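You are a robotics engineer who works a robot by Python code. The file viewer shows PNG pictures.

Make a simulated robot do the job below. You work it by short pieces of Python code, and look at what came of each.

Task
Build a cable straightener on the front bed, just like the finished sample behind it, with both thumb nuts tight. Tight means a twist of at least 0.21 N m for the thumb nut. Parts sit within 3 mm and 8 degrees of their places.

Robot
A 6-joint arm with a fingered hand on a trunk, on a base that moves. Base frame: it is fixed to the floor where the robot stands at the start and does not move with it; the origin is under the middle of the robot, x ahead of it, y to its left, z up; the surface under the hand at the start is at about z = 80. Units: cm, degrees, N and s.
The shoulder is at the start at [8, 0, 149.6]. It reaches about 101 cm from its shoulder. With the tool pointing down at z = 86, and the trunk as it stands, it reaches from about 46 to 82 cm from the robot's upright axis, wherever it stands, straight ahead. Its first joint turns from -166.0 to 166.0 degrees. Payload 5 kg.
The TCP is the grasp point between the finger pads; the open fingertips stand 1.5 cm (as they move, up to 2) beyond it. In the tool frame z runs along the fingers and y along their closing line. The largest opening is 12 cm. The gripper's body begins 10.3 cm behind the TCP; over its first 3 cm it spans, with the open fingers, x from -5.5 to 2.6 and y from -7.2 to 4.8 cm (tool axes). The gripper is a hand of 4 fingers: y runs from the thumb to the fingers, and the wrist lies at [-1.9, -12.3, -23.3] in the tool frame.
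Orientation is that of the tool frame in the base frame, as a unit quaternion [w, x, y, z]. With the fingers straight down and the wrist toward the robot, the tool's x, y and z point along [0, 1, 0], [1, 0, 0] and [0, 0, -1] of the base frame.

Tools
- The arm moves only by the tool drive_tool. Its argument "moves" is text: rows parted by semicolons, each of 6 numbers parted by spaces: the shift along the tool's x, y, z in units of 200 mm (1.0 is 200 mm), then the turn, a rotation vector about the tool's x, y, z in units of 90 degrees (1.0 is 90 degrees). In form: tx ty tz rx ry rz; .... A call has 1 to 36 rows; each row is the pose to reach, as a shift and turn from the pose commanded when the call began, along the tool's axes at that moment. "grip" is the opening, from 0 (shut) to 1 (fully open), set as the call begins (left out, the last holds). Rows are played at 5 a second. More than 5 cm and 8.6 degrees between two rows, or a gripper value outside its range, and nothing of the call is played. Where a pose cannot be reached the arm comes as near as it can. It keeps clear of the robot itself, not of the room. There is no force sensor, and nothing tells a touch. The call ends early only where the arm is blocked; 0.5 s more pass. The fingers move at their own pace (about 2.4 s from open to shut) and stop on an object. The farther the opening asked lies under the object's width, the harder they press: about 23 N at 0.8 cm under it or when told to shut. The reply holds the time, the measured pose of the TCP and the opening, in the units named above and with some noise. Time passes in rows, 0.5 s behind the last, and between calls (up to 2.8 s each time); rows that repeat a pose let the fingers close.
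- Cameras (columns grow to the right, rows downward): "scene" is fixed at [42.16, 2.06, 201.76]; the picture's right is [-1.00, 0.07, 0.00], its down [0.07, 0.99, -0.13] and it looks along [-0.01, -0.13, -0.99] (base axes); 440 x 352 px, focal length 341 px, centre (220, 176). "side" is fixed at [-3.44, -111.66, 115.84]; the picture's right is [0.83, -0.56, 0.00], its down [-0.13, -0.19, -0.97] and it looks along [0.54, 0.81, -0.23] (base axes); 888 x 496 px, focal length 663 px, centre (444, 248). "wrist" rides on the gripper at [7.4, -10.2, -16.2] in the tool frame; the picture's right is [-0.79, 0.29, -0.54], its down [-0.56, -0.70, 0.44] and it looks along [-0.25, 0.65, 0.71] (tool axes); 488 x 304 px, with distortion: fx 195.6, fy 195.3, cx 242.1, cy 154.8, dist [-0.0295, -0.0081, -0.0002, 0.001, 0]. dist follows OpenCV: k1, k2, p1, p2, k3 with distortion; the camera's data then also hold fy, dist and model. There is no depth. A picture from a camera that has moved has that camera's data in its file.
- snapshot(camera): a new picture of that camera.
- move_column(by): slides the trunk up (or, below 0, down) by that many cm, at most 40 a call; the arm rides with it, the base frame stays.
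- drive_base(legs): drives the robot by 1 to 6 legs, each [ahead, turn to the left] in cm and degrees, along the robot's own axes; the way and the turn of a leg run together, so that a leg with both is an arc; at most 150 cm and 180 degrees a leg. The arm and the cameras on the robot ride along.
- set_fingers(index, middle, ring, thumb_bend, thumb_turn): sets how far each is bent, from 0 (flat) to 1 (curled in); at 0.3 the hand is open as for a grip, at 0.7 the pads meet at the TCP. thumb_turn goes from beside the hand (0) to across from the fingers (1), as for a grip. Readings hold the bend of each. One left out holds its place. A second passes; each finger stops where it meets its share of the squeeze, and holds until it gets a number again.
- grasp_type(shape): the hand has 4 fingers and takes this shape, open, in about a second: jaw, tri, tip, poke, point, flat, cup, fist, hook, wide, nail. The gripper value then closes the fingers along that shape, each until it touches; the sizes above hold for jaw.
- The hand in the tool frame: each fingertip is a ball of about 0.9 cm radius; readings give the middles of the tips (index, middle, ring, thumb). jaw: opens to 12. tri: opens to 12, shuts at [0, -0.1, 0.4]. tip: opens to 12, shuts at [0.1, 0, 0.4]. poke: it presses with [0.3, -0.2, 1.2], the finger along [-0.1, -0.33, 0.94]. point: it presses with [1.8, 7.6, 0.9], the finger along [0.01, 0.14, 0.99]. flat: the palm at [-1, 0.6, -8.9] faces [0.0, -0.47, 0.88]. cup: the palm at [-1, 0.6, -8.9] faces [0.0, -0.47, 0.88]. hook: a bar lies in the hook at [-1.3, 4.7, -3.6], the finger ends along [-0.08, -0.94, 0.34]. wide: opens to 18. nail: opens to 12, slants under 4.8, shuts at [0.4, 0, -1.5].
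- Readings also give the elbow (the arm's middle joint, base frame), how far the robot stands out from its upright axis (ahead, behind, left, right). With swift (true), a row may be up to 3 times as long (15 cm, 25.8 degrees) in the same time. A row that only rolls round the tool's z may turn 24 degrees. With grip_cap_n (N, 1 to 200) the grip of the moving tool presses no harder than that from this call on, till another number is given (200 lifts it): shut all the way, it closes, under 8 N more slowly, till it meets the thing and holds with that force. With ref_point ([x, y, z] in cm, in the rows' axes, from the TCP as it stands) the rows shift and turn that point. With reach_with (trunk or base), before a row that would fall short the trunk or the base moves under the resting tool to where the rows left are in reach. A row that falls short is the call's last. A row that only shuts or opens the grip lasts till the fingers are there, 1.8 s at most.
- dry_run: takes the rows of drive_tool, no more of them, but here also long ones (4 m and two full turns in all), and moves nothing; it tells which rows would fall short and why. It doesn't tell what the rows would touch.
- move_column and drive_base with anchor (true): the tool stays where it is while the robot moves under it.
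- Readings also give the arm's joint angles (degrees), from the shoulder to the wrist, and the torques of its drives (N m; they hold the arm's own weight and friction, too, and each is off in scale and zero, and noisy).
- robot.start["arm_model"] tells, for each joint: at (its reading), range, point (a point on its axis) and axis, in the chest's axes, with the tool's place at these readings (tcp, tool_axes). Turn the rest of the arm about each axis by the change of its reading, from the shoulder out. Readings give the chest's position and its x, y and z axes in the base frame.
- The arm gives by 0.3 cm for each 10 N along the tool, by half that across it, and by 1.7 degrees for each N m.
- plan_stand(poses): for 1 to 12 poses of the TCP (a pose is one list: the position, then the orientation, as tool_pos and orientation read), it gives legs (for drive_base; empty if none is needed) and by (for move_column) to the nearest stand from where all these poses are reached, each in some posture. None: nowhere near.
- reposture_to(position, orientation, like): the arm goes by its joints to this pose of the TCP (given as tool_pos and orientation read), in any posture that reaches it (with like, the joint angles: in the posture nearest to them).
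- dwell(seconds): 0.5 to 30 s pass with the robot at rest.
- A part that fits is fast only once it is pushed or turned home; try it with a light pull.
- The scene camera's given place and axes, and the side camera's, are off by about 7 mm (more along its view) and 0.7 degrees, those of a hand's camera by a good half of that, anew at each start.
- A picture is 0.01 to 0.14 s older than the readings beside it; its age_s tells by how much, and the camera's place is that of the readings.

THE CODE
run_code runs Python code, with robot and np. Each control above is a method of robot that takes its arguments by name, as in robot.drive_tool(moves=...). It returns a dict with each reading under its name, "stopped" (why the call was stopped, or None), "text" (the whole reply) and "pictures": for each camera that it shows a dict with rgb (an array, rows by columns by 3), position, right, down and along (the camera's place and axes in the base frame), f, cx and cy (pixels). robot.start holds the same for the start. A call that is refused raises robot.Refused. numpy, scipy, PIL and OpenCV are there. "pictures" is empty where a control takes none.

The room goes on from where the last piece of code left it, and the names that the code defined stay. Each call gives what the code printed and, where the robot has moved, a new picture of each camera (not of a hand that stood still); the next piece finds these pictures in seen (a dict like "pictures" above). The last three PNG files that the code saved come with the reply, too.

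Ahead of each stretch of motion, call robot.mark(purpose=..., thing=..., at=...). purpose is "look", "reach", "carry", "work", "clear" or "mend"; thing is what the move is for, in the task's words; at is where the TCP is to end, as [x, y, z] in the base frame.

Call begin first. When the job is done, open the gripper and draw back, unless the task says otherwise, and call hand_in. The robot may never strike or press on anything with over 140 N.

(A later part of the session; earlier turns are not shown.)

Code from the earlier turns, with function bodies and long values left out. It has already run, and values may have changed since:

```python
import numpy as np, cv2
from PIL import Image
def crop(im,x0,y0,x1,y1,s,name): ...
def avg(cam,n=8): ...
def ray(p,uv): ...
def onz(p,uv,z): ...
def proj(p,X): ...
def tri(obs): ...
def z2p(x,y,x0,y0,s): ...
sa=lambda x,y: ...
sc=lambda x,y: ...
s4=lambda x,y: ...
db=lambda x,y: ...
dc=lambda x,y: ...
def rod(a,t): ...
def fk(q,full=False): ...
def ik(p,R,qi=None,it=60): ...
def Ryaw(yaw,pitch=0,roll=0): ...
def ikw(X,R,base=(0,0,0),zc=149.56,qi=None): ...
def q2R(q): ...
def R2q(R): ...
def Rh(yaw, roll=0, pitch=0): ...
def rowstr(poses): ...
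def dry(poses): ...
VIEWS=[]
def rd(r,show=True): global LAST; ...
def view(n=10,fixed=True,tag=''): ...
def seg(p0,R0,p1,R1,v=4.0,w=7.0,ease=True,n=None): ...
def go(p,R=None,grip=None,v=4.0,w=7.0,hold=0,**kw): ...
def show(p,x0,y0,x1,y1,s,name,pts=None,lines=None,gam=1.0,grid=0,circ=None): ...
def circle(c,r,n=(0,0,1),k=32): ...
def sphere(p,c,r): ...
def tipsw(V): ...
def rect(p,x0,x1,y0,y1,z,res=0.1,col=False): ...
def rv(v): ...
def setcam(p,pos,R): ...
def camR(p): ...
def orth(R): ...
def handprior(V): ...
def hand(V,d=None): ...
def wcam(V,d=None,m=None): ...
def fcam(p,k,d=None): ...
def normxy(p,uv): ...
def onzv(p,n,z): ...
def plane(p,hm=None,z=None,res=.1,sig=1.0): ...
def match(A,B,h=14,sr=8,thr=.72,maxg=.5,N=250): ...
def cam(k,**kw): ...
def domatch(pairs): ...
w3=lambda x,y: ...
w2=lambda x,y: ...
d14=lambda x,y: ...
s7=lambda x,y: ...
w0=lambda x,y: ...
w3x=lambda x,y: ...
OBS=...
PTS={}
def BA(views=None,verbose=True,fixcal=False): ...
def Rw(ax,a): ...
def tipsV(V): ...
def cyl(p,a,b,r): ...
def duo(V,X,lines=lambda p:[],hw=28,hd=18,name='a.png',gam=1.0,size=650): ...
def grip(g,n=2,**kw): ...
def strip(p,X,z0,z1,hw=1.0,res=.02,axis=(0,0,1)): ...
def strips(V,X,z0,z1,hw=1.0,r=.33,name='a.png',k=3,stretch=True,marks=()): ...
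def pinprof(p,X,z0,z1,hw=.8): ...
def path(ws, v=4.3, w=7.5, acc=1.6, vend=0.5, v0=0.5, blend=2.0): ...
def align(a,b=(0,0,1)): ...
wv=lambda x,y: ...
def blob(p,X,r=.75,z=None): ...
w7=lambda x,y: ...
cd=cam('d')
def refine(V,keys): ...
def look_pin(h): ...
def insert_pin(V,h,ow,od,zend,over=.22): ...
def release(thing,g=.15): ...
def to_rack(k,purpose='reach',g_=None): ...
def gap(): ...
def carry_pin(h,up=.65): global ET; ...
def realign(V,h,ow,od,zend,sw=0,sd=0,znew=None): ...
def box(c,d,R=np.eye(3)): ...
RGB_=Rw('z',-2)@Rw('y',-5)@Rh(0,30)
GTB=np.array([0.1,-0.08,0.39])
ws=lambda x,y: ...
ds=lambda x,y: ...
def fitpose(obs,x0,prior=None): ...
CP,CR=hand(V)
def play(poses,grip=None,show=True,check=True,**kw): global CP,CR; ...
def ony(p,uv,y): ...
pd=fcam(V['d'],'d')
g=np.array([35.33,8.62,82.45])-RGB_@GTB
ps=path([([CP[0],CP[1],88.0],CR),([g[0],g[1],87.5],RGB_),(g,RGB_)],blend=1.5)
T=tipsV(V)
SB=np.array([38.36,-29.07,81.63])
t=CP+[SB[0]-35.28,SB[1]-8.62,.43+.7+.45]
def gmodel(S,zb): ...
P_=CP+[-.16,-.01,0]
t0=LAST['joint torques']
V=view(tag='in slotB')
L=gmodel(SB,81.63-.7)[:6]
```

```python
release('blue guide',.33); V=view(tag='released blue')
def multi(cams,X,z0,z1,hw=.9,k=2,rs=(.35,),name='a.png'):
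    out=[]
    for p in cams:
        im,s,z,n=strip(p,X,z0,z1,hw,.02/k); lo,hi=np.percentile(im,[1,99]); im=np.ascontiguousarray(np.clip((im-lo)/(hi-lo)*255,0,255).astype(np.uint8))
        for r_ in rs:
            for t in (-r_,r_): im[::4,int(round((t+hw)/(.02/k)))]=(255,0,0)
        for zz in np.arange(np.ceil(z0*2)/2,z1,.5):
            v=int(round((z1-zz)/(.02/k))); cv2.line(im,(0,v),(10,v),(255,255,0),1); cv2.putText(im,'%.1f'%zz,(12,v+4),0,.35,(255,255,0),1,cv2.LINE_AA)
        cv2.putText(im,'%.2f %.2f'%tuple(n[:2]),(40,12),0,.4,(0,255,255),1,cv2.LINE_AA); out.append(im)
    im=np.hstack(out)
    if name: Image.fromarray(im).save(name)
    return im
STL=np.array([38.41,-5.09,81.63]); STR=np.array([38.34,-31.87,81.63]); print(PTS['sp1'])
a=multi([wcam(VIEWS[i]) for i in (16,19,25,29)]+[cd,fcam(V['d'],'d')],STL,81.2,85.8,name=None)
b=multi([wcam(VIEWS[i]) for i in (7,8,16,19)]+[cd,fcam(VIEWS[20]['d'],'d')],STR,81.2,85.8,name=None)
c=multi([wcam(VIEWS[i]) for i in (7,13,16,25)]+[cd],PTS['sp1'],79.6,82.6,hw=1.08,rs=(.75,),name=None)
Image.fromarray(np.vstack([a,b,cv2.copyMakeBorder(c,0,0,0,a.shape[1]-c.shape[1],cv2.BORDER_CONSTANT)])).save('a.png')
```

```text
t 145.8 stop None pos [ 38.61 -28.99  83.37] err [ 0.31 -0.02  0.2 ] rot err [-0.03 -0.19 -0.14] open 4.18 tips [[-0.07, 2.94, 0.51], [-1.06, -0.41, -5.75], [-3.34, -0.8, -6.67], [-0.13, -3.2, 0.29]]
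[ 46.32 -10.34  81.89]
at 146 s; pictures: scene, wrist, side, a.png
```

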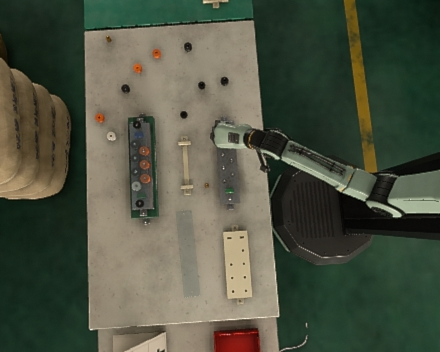

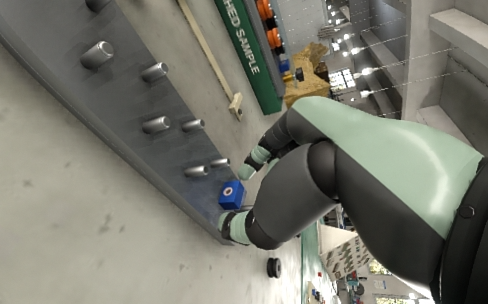

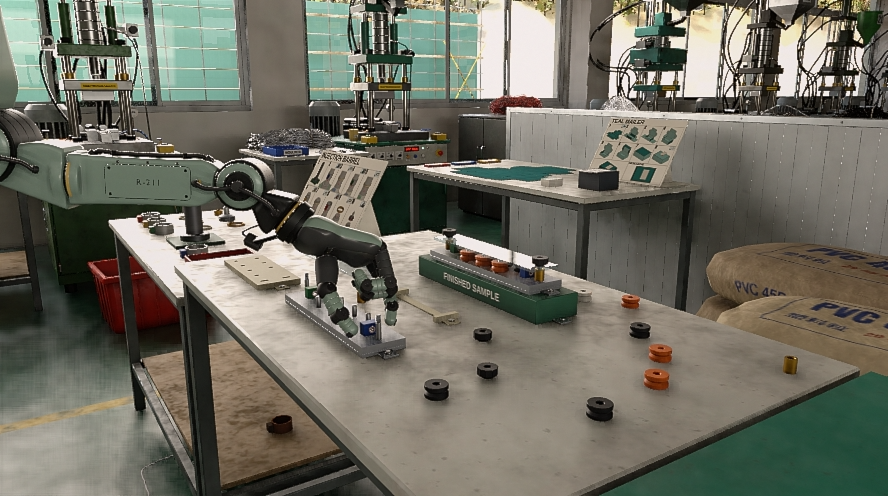

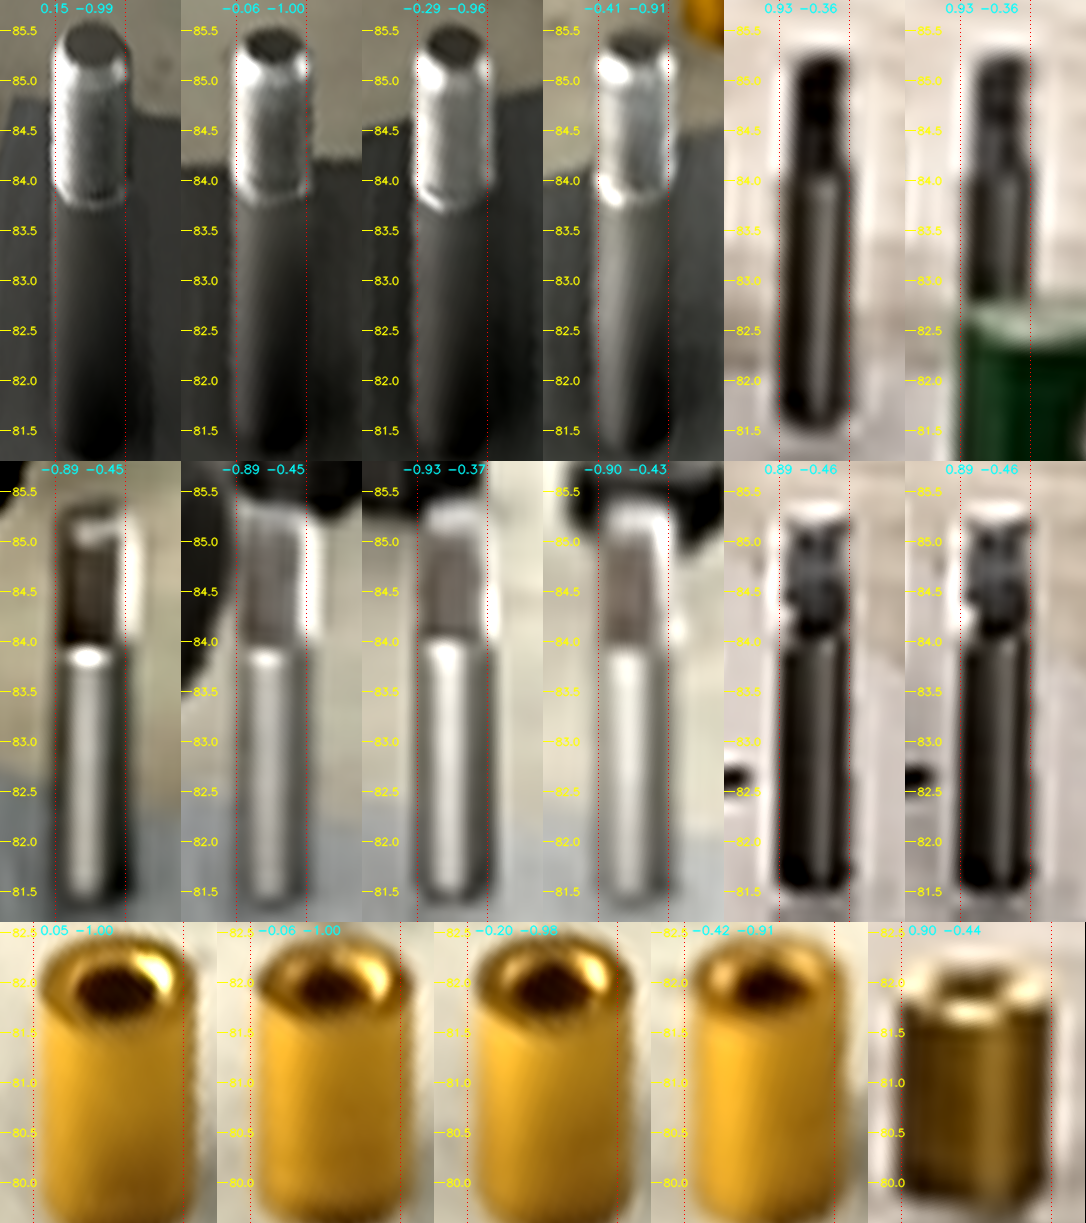

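```python
STL=np.array([38.42,-5.12,81.63]); STR=np.array([38.32,-31.92,81.63]); SP1=np.array([46.27,-10.45,80])
RS=Rw('z',-2)@Rw('y',-6)@Rh(0,30); GTS=np.array([0.12,-0.08,0.38])
play([(CP+[0,0,z],CR) for z in (.4,1.3,2.6)],show=False)
g=SP1+[-.06,0,1.38]-RS@GTS
robot.mark(purpose='reach',thing='brass spacer',at=g.round(1).tolist())
play(path([([CP[0],CP[1],87.5],CR),([g[0],g[1],86.5],RS),(g,RS)],blend=1.8,v0=1.2),.235)
V=view(tag='at sp1'); T=tipsV(V); print(T[[0,3]],hand(V)[0]-CP)
a=duo(V,SP1+[0,0,1],lambda p:cyl(p,SP1,SP1+[0,0,2],.78)+[sphere(p,T[0],.8),sphere(p,T[3],.9)],hw=25,hd=20,name=None,size=500)
b=duo(V,SB+[0,0,1],lambda p:gmodel(SB,81.63-.7)[:6],hw=25,hd=15,name=None,size=500)
Image.fromarray(np.hstack([a,b[:,500:]])).save('a.png')
```

```text
t 149.3 stop None pos [ 46.49 -10.28  81.75] err [ 0.24  0.09 -0.03] rot err [ 0.16  0.1  -0.27] open 2.85 tips [[0.03, 2.27, 0.46], [-1.17, -0.46, -5.57], [-3.34, -0.8, -6.67], [-0.1, -2.34, 0.3]]
[[ 48.68 -10.62  81.59]
 [ 44.07 -10.49  81.31]] [ 0.13  0.03 -0.01]
at 149 s; pictures: scene, wrist, side, a.png
```

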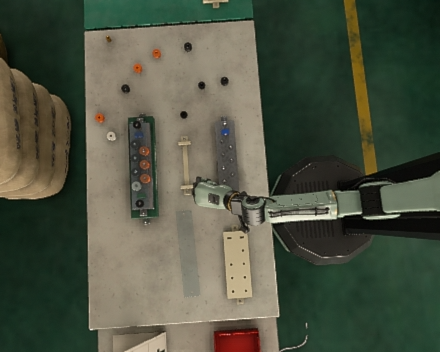

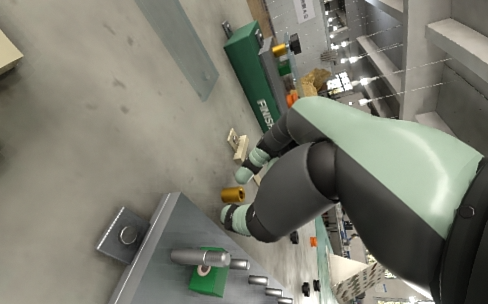

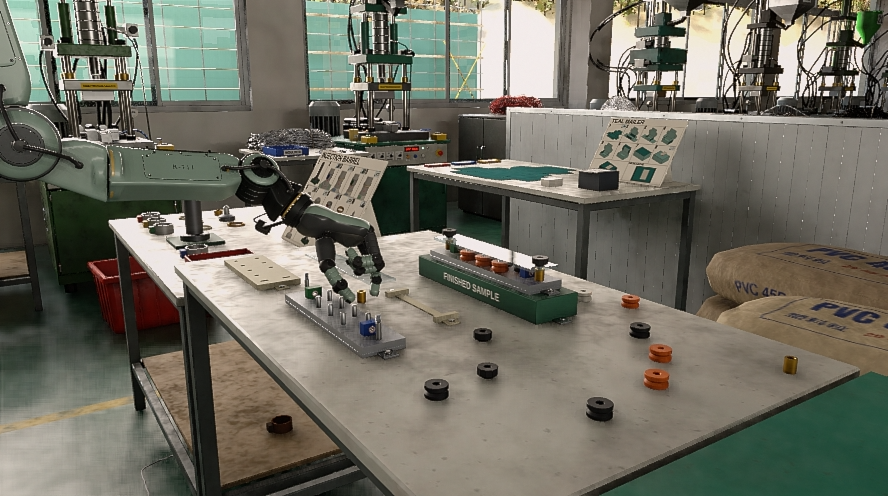

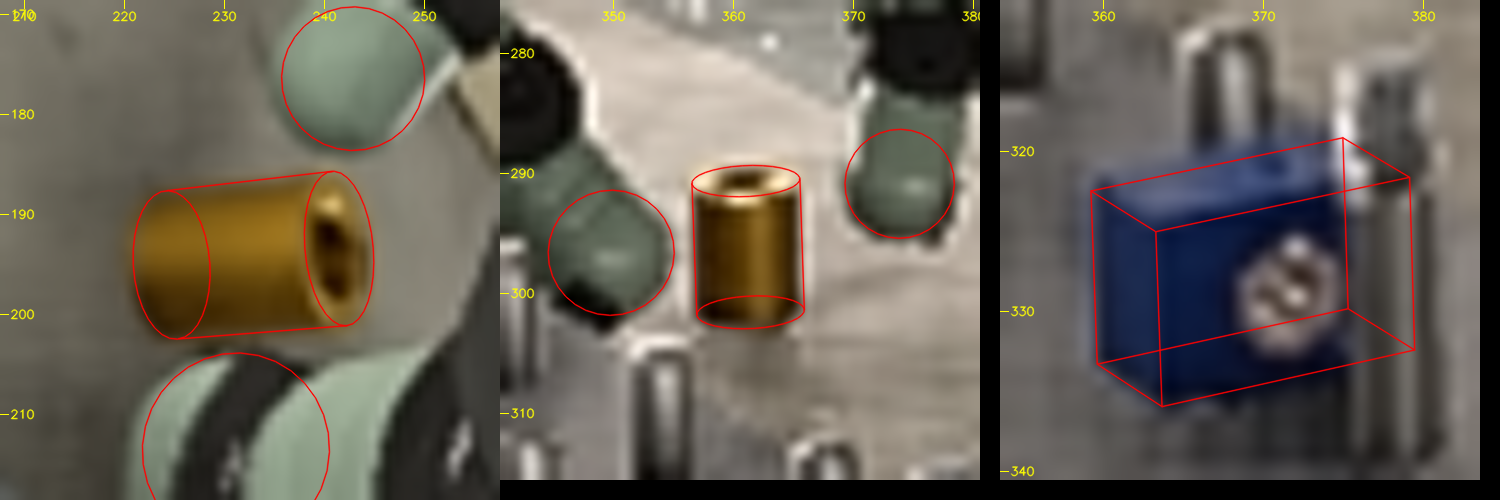

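```python
grip(0,1,grip_cap_n=10)
t=CP+np.r_[STL[:2]-SP1[:2],85.72-80]
robot.mark(purpose='carry',thing='brass spacer onto the left stud',at=(t-[0,0,4.1]).round(1).tolist())
assert gap()>2.6
play(path([([CP[0],CP[1],t[2]+1.0],CR),([t[0],t[1],t[2]+1.0],CR),(t,CR)],blend=2.0,vend=.35,v0=.3))
def look_on(X,z0,z1,r,hw=1.2,k=3,tag=''):
    V=view(tag=tag); im,ns=strips(V,X,z0,z1,hw=hw,k=k,r=r); V['ns']=ns; print(ns); return V
V=look_on(STL,84,88.4,.78,tag='sp1 above stud')
```

```text
t 150.6 stop None pos [ 46.3  -10.37  81.72] err [ 0.05 -0.   -0.06] rot err [ 0.33  0.12 -0.19] open 1.23 tips [[0.25, 1.29, 0.47], [-1.1, -0.41, -5.78], [-3.27, -0.77, -6.84], [-0.09, -1.63, 0.35]]
t 152.9 stop None pos [38.35 -5.08 87.46] err [-0.05 -0.04 -0.04] rot err [ 0.23  0.02 -0.25] open 0.99 tips [[0.25, 1.29, 0.47], [-1.08, -0.39, -6.79], [-3.3, -0.5, -7.76], [-0.01, -1.67, 0.26]]
[array([-0.8 , -0.59,  0.  ]), array([ 0.93, -0.36,  0.  ])]
at 153 s; pictures: scene, wrist, side, a.png
```

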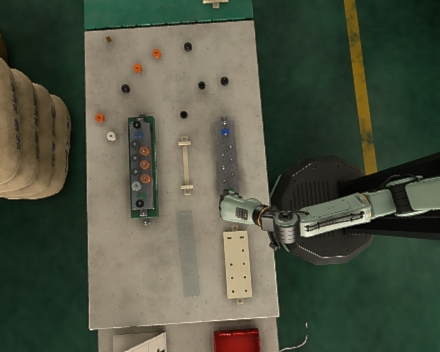

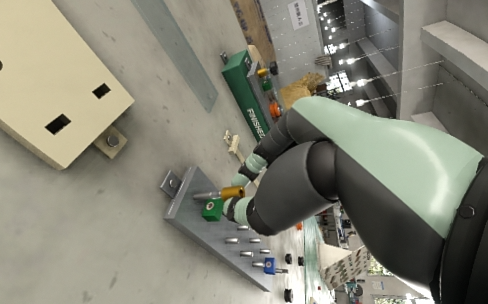

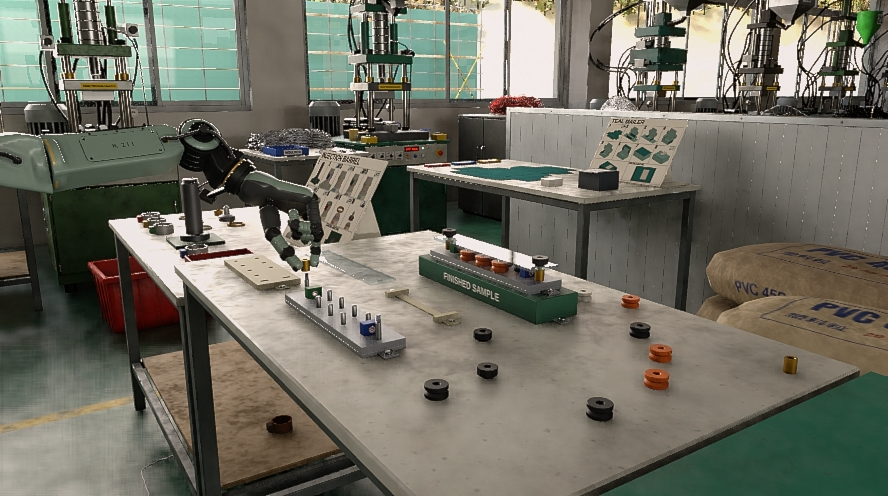

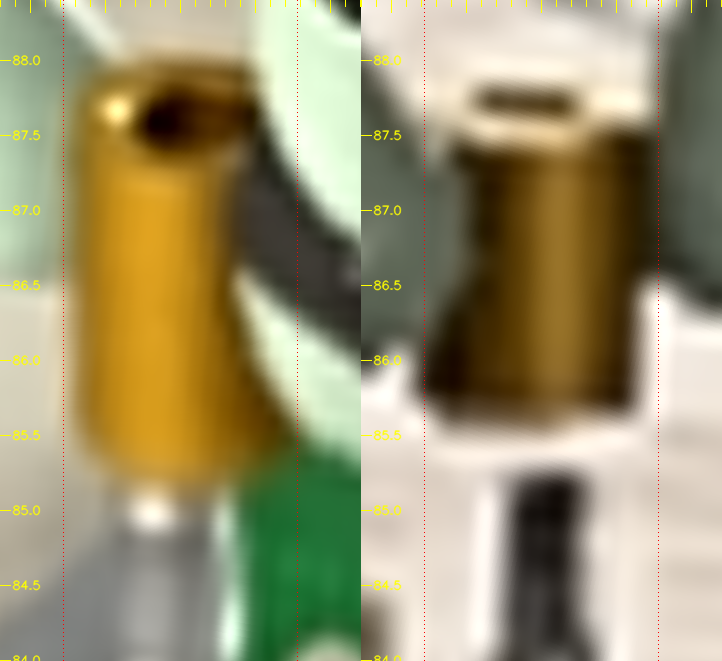

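```python
def lower(V,ow,od,zs):
    n=np.array(V['ns'])[:,:2]; d=-np.linalg.solve(n,[ow,od]); P_=CP+np.r_[d,0]; t0=LAST['joint torques']
    play([(P_+[0,0,-z],CR) for z in zs]); print('corr',d,'force ~',round((t0[3]-LAST['joint torques'][3])/.43,1))
lower(V,.06,-.11,(.05,.25,.55,.9,1.3))
V=look_on(STL,82.7,87.1,.78,k=2,tag='sp1 on stud')
```

```text
t 154.2 stop None pos [38.52 -5.1  86.  ] err [ 0.02 -0.03 -0.2 ] rot err [ 0.17  0.06 -0.43] open 0.96 tips [[0.25, 1.29, 0.47], [-1.12, -0.32, -6.77], [-3.26, -0.61, -7.5], [-0.01, -1.67, 0.26]]
corr [ 0.1  -0.04] force ~ -1.3
[array([-0.81, -0.59,  0.  ]), array([ 0.93, -0.36,  0.  ])]
at 154 s; pictures: scene, wrist, side, a.png
```

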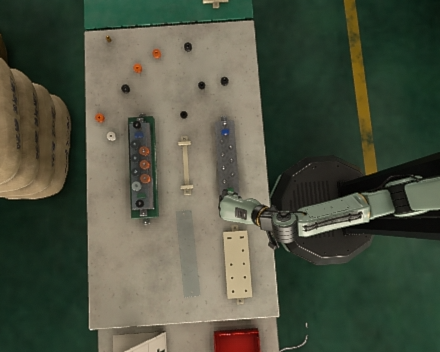

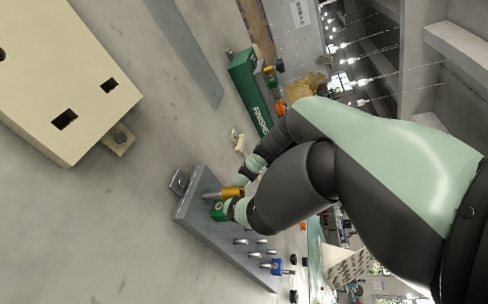

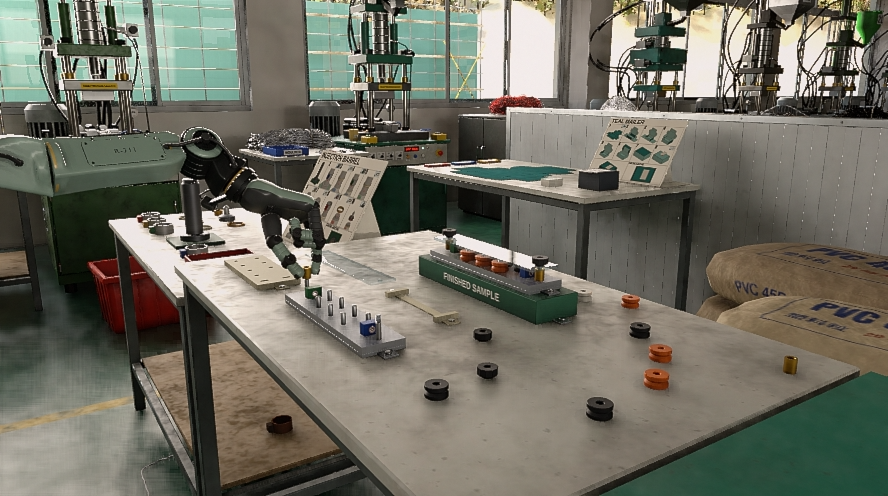

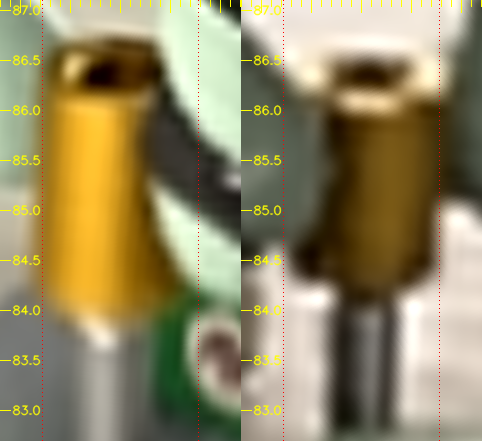

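```python
play([(CP+[0,0,-z],CR) for z in (.5,1.2,1.9,2.4,2.68)])
release('brass spacer',.24)
play(path([(CP+[0,0,5.5],CR),([45,-16,93],Rw('y',-6)@Rh(0,12))],v0=.4))
V=view(tag='after sp1')
pd=fcam(V['d'],'d'); ps_=fcam(V['s'],'s')
show(pd,285,265,415,365,8,'a.png',lines=cyl(pd,STL,STL+[0,0,2],.78))
for k in ['white','or1','or2','or3','bk1','bk2','bk3','nut1','nut2']: print(k,PTS[k])
OBS['sp2']={'s':s4(111,67),'d':(791,357.5)}; print(tri([(cam(c),u) for c,u in OBS['sp2'].items()]))
SBASE=(-5,-42,-78)
def equiv(X,R,base,zc):
    Rb=Rw('z',-base[2]); return Rb@(np.array(X,float)-[base[0],base[1],0])+[-13.95,0.05,149.56-zc],Rb@R
def test(X,R,base=SBASE,zc=132):
    q,e=ikw(X,R,base,zc); el=Rw('z',base[2])@fk(q,True)[2][2]+[base[0],base[1],zc]
    return q.round(0),round(e,2),el.round(0)
RR=lambda yw,roll=12:Rw('z',yw)@Rw('y',-6)@Rh(0,roll)
for nm,X,yw in [('or1',[83.7,-37.9,81.5],0),('white',[79.6,-30.7,81.5],0),('sp2',[79.5,-68.7,81.8],-10),('bk1',[73.7,-48.5,81.5],0),('or3',[61.7,-61.4,81.5],0),('bk2',[49.6,-63.2,81.5],0),('bk3',[37.1,-48.9,81.5],0),('h2',[36.9,-23.3,84],0),('h7',[39.9,-11.3,84],0),('stR',[38.3,-31.9,84],0),('or1hi',[83.7,-37.9,92],0)]:
    t=dry([equiv(X,RR(yw),SBASE,132)]).split('\n')[0]
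    print(nm,*test(X,RR(yw)),t[:110])
```

```text
t 155.5 stop None pos [38.6  -5.08 83.55] err [ 0.1  -0.01  0.03] rot err [ 0.23  0.02 -0.25] open 0.96 tips [[0.25, 1.29, 0.47], [-1.12, -0.32, -6.77], [-3.26, -0.61, -7.5], [0.05, -1.69, 0.43]]
t 157.2 stop None pos [38.59 -5.1  83.54] err [ 0.09 -0.03  0.02] rot err [ 0.33 -0.04 -0.14] open 2.68 tips [[0.11, 2.28, 0.54], [-1.15, -0.57, -5.7], [-3.19, -0.73, -6.69], [-0.05, -2.33, 0.41]]
t 159.5 stop None pos [ 45.06 -16.05  92.88] err [ 0.06 -0.05 -0.12] rot err [ 0.22 -0.28 -0.06] open 2.68 tips [[0.11, 2.28, 0.54], [-1.19, -0.48, -5.61], [-3.19, -0.73, -6.69], [-0.05, -2.33, 0.41]]
white [ 79.6  -30.79  81.41]
or1 [ 83.73 -37.97  81.37]
or2 [ 69.01 -56.16  81.43]
or3 [ 61.78 -61.41  81.38]
bk1 [ 73.78 -48.49  81.47]
bk2 [ 49.79 -63.33  81.58]
bk3 [ 37.13 -48.87  81.62]
nut1 [ 52.94 -36.93  81.46]
nut2 [ 45.73 -47.65  81.34]
(array([ 79.36, -68.7 ,  81.93]), [np.float64(0.12388267137766318), np.float64(0.12388267137767979)])
or1 [-90.  59.  22. -21. -41.  16.] 5.02 [ 33. -42. 114.] would fall short: row 1 (row 1: the arm is stretched; short by 5.4 cm and 3.0 degrees; the last pose is in rea
white [-96.  58.  22. -28. -44.  27.] 2.84 [ 32. -39. 114.] would fall short: row 1 (row 1: the arm would meet the robot's body; short by 90.9 cm and 62.0 degrees; the la
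sp2 [-67.  67.   2. -19. -26.   9.] 0.87 [ 35. -57. 120.] would fall short: row 1 (row 1: the arm is stretched; short by 0.8 cm and 1.0 degrees; the last pose is in rea
bk1 [-82.  38.  59. -15. -56.   4.] 0.0 [ 25. -48. 103.] every row is in reach
or3 [-68.  20.  90.  -3. -66. -13.] 0.0 [ 14. -53.  95.] every row is in reach
bk2 [-63.   5. 111.   1. -72. -19.] 0.0 [  4. -52.  92.] every row is in reach
bk3 [-87. -14. 130. -16. -75.   3.] 0.0 [ -9. -51.  92.] would fall short: row 1 (row 1: the arm would meet the robot's body; short by 53.3 cm and 58.0 degrees; anothe
h2 [-127.    6.  115.  -39.  -95.   33.] 0.0 [  2. -44.  92.] would fall short: row 1 (row 1: the arm would meet the robot's body; short by 77.3 cm and 66.0 degrees; no cle
h7 [-133.   20.   94.  -41.  -94.   41.] 0.0 [  7. -35.  95.] would fall short: row 1 (row 1: the arm would meet the robot's body; short by 89.6 cm and 67.0 degrees; no cle
stR [-116.   -1.  123.  -33.  -90.   25.] 0.0 [ -1. -48.  91.] would fall short: row 1 (row 1: the arm would meet the robot's body; short by 70.0 cm and 64.0 degrees; anothe
or1hi [-90.  66.  22. -22. -49.  16.] 1.37 [ 35. -42. 119.] would fall short: row 1 (row 1: the arm is stretched; short by 1.1 cm and 1.0 degrees; the last pose is in rea
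at 159 s; pictures: scene, wrist, side, a.png
```

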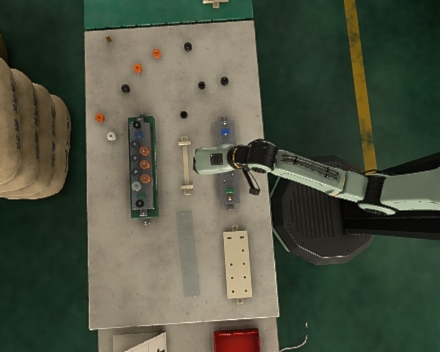

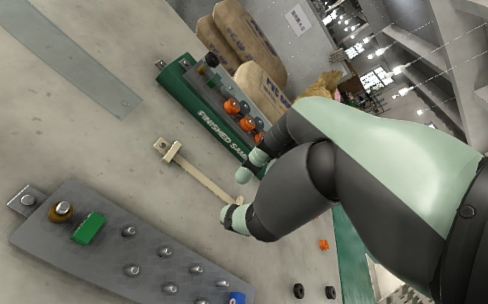

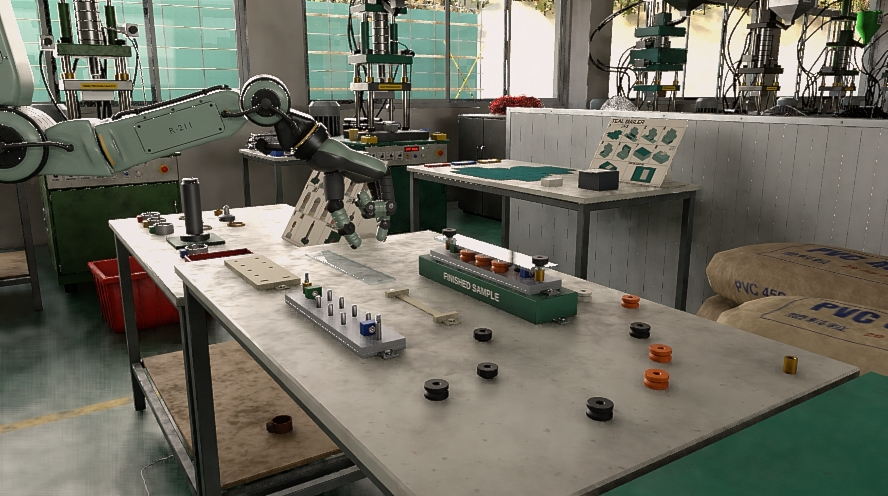

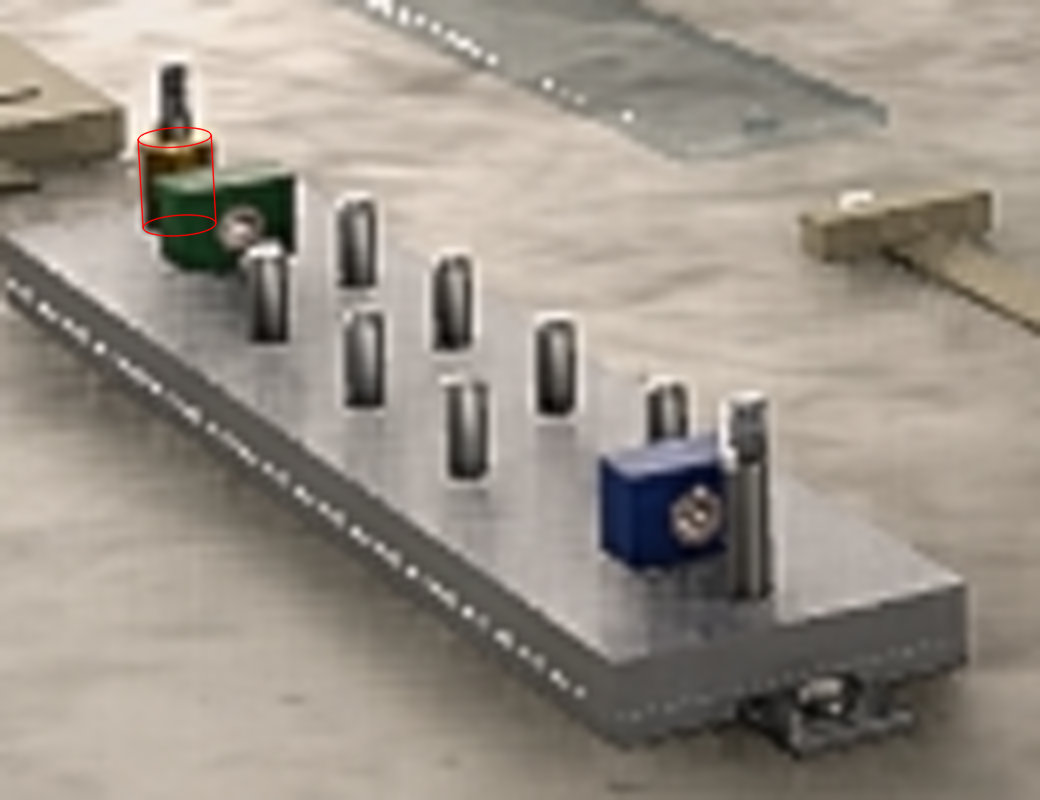

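```python
def test2(X,R,base,zc):
    Xe,Re=equiv(X,R,base,zc); sh=np.array([-6,0]); az=np.degrees(np.arctan2(*(Xe[:2]-sh)[::-1])); rows=[]
    for s in np.linspace(0,1,max(2,int(abs(az+17)/30)+2))[1:]:
        a=-17+s*(az+17); rows.append((np.r_[sh+60*np.array([np.cos(np.radians(a)),np.sin(np.radians(a))]),Xe[2]*s+93*(1-s)],RR(a)))
    rows.append((Xe,Re)); t=dry(rows).split('\n')[0]
    if t.startswith('every'): return 'ok'
    import re; m=re.search(r'row (\d+): (.*?); short by ([\d.]+)',t); return ('%s:%s'%('body' if 'body' in m[2] else m[2][-9:],m[3]))+('' if int(m[1])==len(rows) else '*')
TG=[('or1',[83.7,-37.9,81.5],0),('white',[79.6,-30.7,81.5],0),('sp2',[79.5,-68.7,81.8],-10),('bk2',[49.6,-63.2,81.5],0),('bk3',[37.1,-48.9,81.5],0),('h1',[39.9,-25.7,83.5],0),('h2',[36.9,-23.3,83.5],0),('h2hi',[36.9,-23.3,90],0),('h6',[36.9,-13.7,83.5],0),('stR',[38.3,-31.9,83.5],0)]
for base,zc in [((-4,-42,0),130),((-2,-45,0),135),((-2,-40,-30),130),((0,-38,-50),130),((0,-42,-50),135),((0,-36,-70),130)]:
    print(base,zc,[(nm,test2(X,RR(yw),base,zc)) for nm,X,yw in TG])
```

```text
(-4, -42, 0) 130 [('or1', 'ok'), ('white', 'ok'), ('sp2', 'ok'), ('bk2', 'ok'), ('bk3', 'body:4.8'), ('h1', 'ok'), ('h2', 'ok'), ('h2hi', 'ok'), ('h6', 'ok'), ('stR', 'ok')]
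(-2, -45, 0) 135 [('or1', 'ok'), ('white', 'ok'), ('sp2', 'ok'), ('bk2', 'ok'), ('bk3', 'body:8.4'), ('h1', 'ok'), ('h2', 'ok'), ('h2hi', 'ok'), ('h6', 'ok'), ('stR', 'ok')]
(-2, -40, -30) 130 [('or1', 'ok'), ('white', 'ok'), ('sp2', 'ok'), ('bk2', 'ok'), ('bk3', 'body:6.3'), ('h1', 'ok'), ('h2', 'ok'), ('h2hi', 'ok'), ('h6', 'ok'), ('stR', 'ok')]
(0, -38, -50) 130 [('or1', 'ok'), ('white', 'ok'), ('sp2', 'ok'), ('bk2', 'ok'), ('bk3', 'body:5.0'), ('h1', 'ok'), ('h2', 'ok'), ('h2hi', 'ok'), ('h6', 'ok'), ('stR', 'ok')]
(0, -42, -50) 135 [('or1', 'ok'), ('white', 'ok'), ('sp2', 'ok'), ('bk2', 'ok'), ('bk3', 'body:4.1'), ('h1', 'ok'), ('h2', 'ok'), ('h2hi', 'ok'), ('h6', 'ok'), ('stR', 'ok')]
(0, -36, -70) 130 [('or1', 'ok'), ('white', 'ok'), ('sp2', 'ok'), ('bk2', 'ok'), ('bk3', 'ok'), ('h1', 'ok'), ('h2', 'ok'), ('h2hi', 'ok'), ('h6', 'body:6.3'), ('stR', 'ok')]
at 159 s; pictures: scene, wrist, side
```

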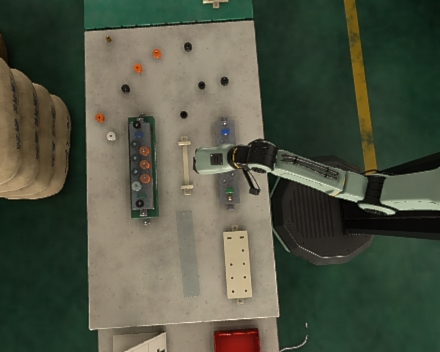

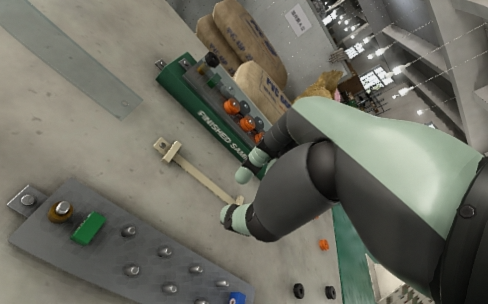

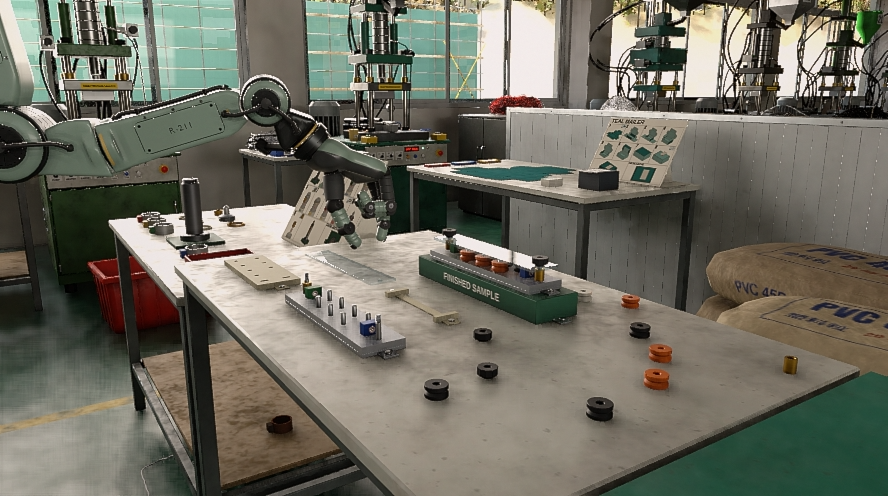

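```python
RRo=lambda yw=0,roll=25:Rw('z',yw-1.5)@Rw('y',-4.5)@Rh(0,roll)
GTR=np.array([0.08,-0.1,0.39]); RZ=81.19
def rollm(p,X,zb=80,r=1.5,h=1.5): return [circle([X[0],X[1],zb],r),circle([X[0],X[1],zb+h],r),circle([X[0],X[1],zb+h],.43)]
def to_roller(k,R,thing,via=(),zc=88.5,g_=.36,up=0):
    X=np.r_[PTS[k][:2],RZ]; g=X-R@GTR+[0,0,up]
    robot.mark(purpose='reach',thing=thing,at=g.round(1).tolist())
    ws=list(via)+[([g[0],g[1],zc],R),(g,R)]
    ps=path(ws,blend=3.0); play(ps,g_); V=view(tag='at '+k); T=tipsV(V); print(len(ps),T[[0,3]],hand(V)[0]-CP)
    duo(V,X-[0,0,.3],lambda p:rollm(p,X)+[sphere(p,T[0],.8),sphere(p,T[3],.9)],hw=28,hd=26,size=560,gam=.7); return V
V=to_roller('bk3',RRo(0),'black roller')
```

```text
t 162.7 stop None pos [ 37.28 -48.93  81.73] err [ 0.08 -0.15  0.15] rot err [-0.13 -0.12  0.11] open 3.95 tips [[-0.04, 2.94, 0.58], [-1.17, -0.43, -5.59], [-3.19, -0.73, -6.69], [-0.18, -3.13, 0.3]]
14 [[ 40.19 -49.18  81.4 ]
 [ 34.12 -49.04  81.22]] [ 0.03 -0.04  0.08]
at 163 s; pictures: scene, wrist, side, a.png
```

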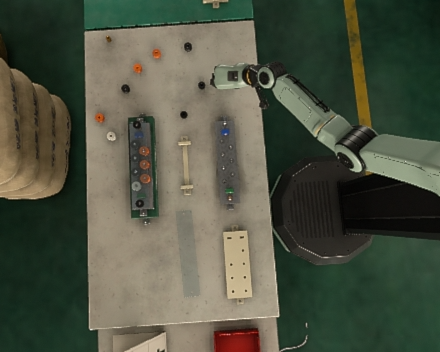

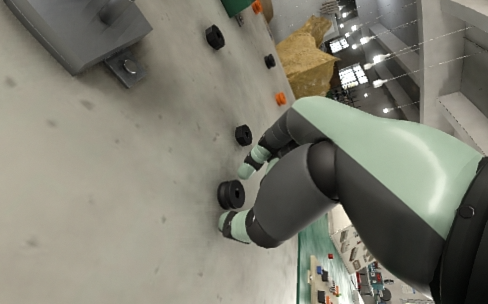

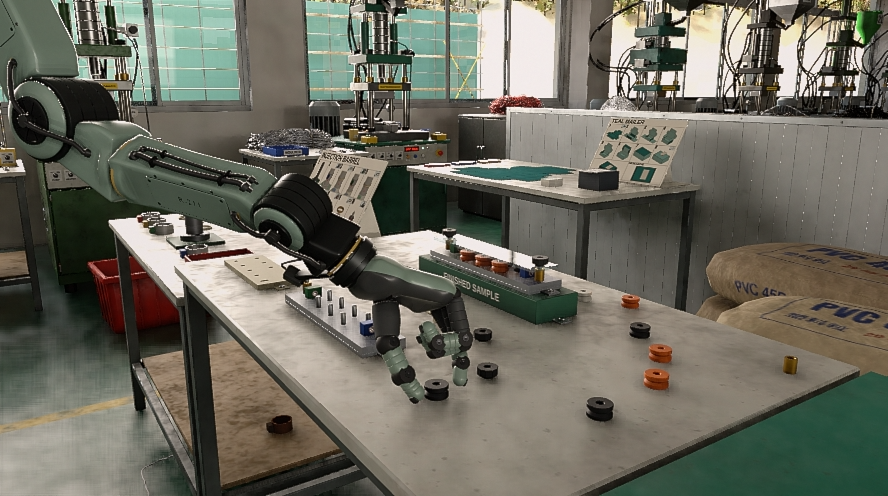

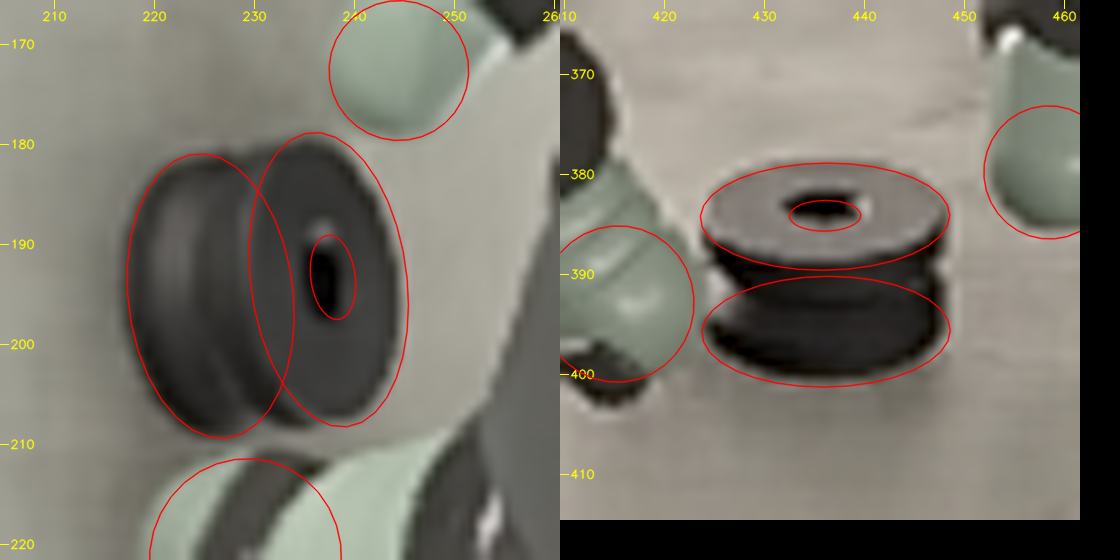

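```python
def carry_roller(k,h,R,thing,adj=(0,0,0),via=(),zc=89.0,cap=10,zb=83.95,dr=(0,0)):
    global RT
    c=np.r_[PTS[k][:2]+dr,80.0]
    if np.any(adj): play([(CP+adj,CR)]*2,0,grip_cap_n=cap)
    else: grip(0,1,grip_cap_n=cap)
    assert gap()>3.6,gap()
    RT=CR.T@(c-CP); t=np.r_[PTS[h][:2],zb]-R@RT
    robot.mark(purpose='carry',thing=thing,at=(t-[0,0,zb-81.9]).round(1).tolist())
    ps=path([([CP[0],CP[1],zc],CR)]+list(via)+[([t[0],t[1],max(t[2]+1.5,87.5)],R),(t,R)],blend=2.5,v0=.3,vend=.35)
    play(ps); return look_roller(h)
def look_roller(h,zb=83.95):
    V=view(tag='roller above '+h); X=PTS[h]
    a,ns=strips(V,X,81.4,86.6,hw=1.9,k=2,r=1.5,name=None,marks=[np.array([X+[0,0,-.2],X+[0,0,5]])]); V['ns']=ns; print(ns)
    Image.fromarray(a).save('a.png'); return V
V=carry_roller('bk3','h1',RRo(0),'black roller onto its pin',adj=(0,.12,-.07))
duo(V,PTS['h1']+[0,0,2.6],lambda p:rollm(p,PTS['h1'],83.95)+cyl(p,PTS['h1'],PTS['h1']+[0,0,1.9],.36),hw=28,hd=22,size=560,gam=.7,name='b.png');
```

```text
t 163.6 stop None pos [ 37.29 -48.75  81.7 ] err [ 0.09 -0.09  0.19] rot err [-0.21 -0.04  0.09] open 2.62 tips [[0.25, 1.92, 0.49], [-1.19, -0.52, -5.58], [-3.19, -0.73, -6.69], [-0.36, -2.76, 0.37]]
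t 166.5 stop None pos [ 40.11 -25.53  85.38] err [ 0.18 -0.05 -0.08] rot err [ 0.04 -0.11  0.2 ] open 2.26 tips [[0.13, 1.71, 0.46], [-1.11, -0.33, -6.83], [-3.24, -0.67, -7.62], [-0.12, -2.57, 0.3]]
[array([-0.79, -0.62,  0.  ]), array([ 0.9 , -0.44,  0.  ])]
at 166 s; pictures: scene, wrist, side, a.png, b.png
```

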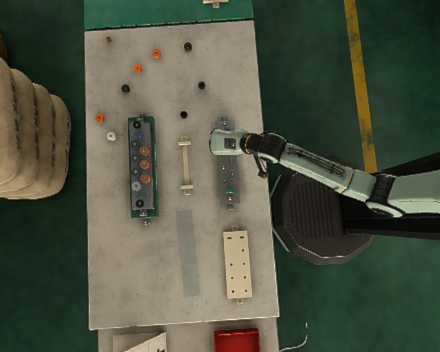

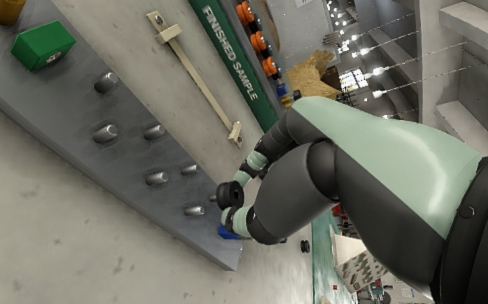

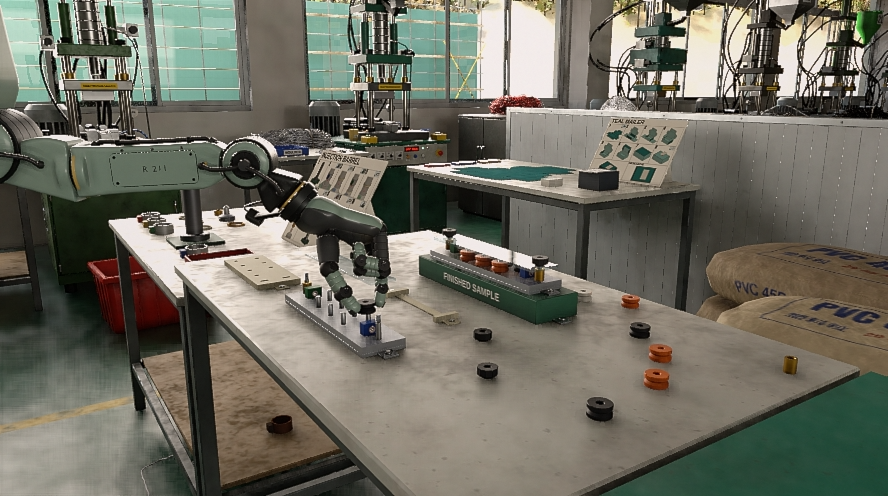

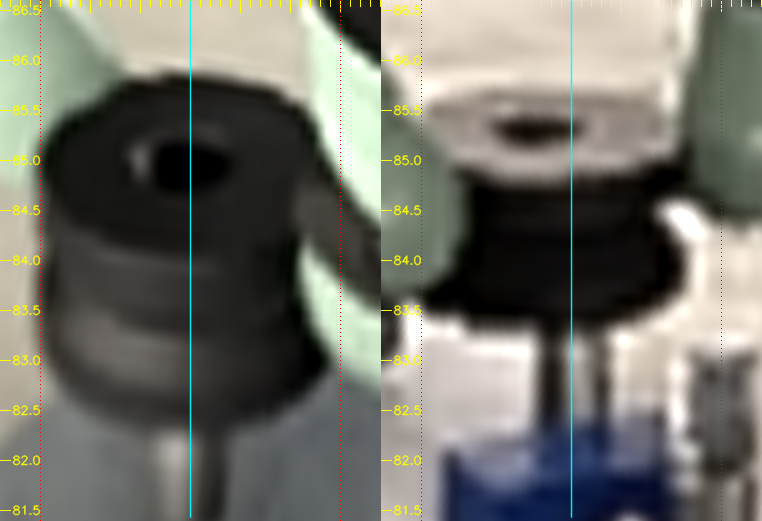

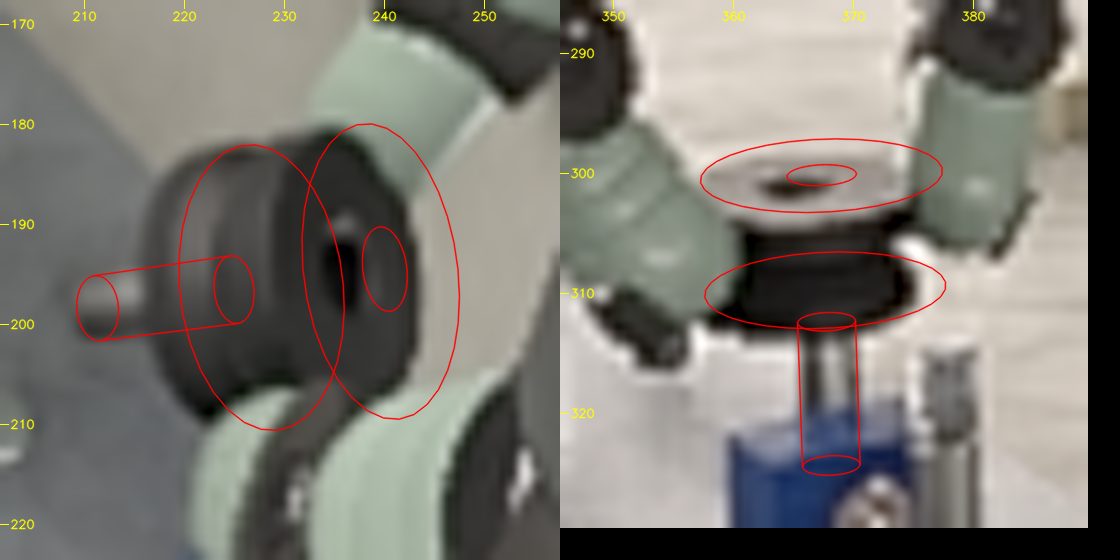

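```python
def lower(V,ow,od,zs):
    n=np.array(V['ns'])[:,:2]; d=-np.linalg.solve(n,[ow,od]); P_=CP+np.r_[d,0]; t0=LAST['joint torques']
    pre=[(P_,CR)] if np.linalg.norm(d)>.15 else []
    play(pre+[(P_+[0,0,-z],CR) for z in zs]); print('corr',d,'force ~',round((t0[3]-LAST['joint torques'][3])/.43,1))
lower(V,0.0,-.34,(.08,.3,.6,.9))
V=look_roller('h1')
```

```text
t 167.9 stop None pos [ 40.32 -25.78  84.5 ] err [ 0.16 -0.01 -0.06] rot err [-0.05 -0.2   0.13] open 2.23 tips [[0.13, 1.71, 0.46], [-1.16, -0.32, -6.81], [-3.31, -0.54, -7.52], [-0.12, -2.57, 0.3]]
corr [ 0.23 -0.3 ] force ~ 0.8
[array([-0.79, -0.62,  0.  ]), array([ 0.9 , -0.44,  0.  ])]
at 168 s; pictures: scene, wrist, side, a.png
```

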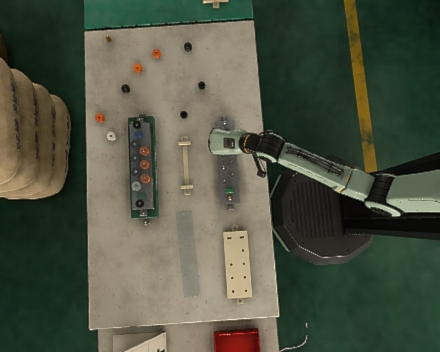

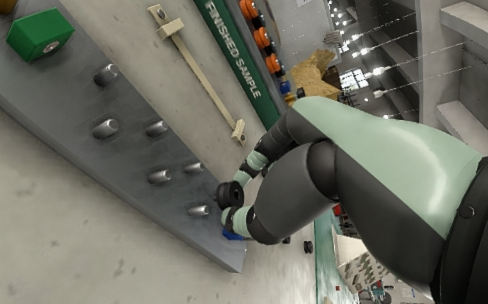

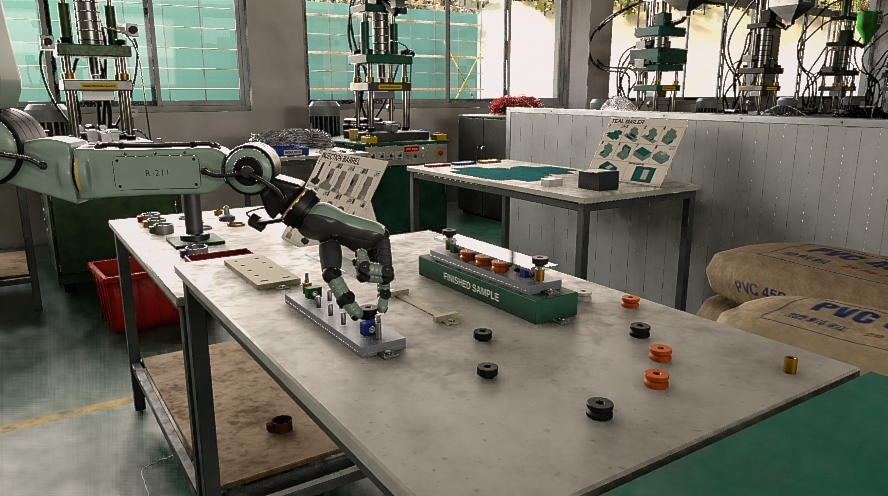

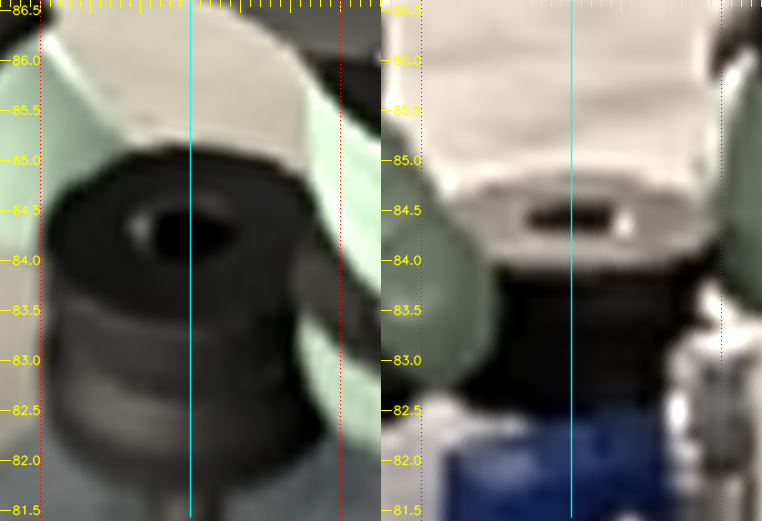

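```python
play([(CP+[0,0,-z],CR) for z in (.35,.7,.9)],show=False)
release('black roller',.36)
robot.mark(purpose='reach',thing='second black roller',at=[49.8,-63.2,81.6])
play(path([(CP+[0,0,6],CR),([52,-36,92],CR)],v0=.4))
V=view(tag='before base')
r=robot.drive_base(legs=[[0,-75],[42.4,0],[0,55]],anchor=True); rd(r); print(r['text'])
```

```text
t 170.6 stop None pos [ 40.2  -25.79  83.49] err [ 0.04 -0.02 -0.17] rot err [-0.04 -0.18  0.21] open 4.16 tips [[0.02, 3.0, 0.54], [-1.07, -0.46, -5.57], [-3.25, -0.82, -6.64], [0.02, -3.19, 0.32]]
t 173.1 stop None pos [ 52.12 -36.11  91.96] err [ 0.12 -0.11 -0.04] rot err [-0.05 -0.2   0.13] open 4.09 tips [[0.02, 3.0, 0.54], [-1.08, -0.4, -5.57], [-3.25, -0.82, -6.64], [0.02, -3.19, 0.32]]
t 200.9 stop None pos [ 52.2  -35.97  91.93] err [ 0.2   0.03 -0.07] rot err [0.21 0.05 0.17] open 4.09 tips [[0.02, 3.0, 0.54], [-1.08, -0.4, -5.57], [-3.25, -0.82, -6.64], [0.02, -3.19, 0.32]]
time_s: 200.9
tool_pos: [52.2, -35.97, 91.93]
orientation: [0.177, 0.704, 0.676, -0.127]
opening: 4.09
shape: tip
bend: [0.55, 0.93, 0.95, 0.55, 1.0]
fingertips: [[0.02, 3.0, 0.54], [-1.08, -0.4, -5.57], [-3.25, -0.82, -6.64], [0.02, -3.19, 0.32]]
joint angles: [-45.6, -0.6, 0.0, 103.8, -38.2, -74.5, 20.3]
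joint torques: [0.68, 11.33, 0.49, 9.67, -1.3, 1.13, 0.0]
elbow: [8.23, -42.76, 108.65]
trunk travel left (down, up): [-77.5, 6.5]
robot x, y, heading: [-2.97, -41.61, -19.6]
stands out: [54.8, 29.6, 35.1, 33.8]
chest position: [-2.93, -41.12, 149.59]
chest axes: [[0.9405, -0.3397, 0.0], [0.3397, 0.9405, 0.0], [0.0, 0.0, 1.0]]
at 201 s; pictures: scene, wrist, side
```

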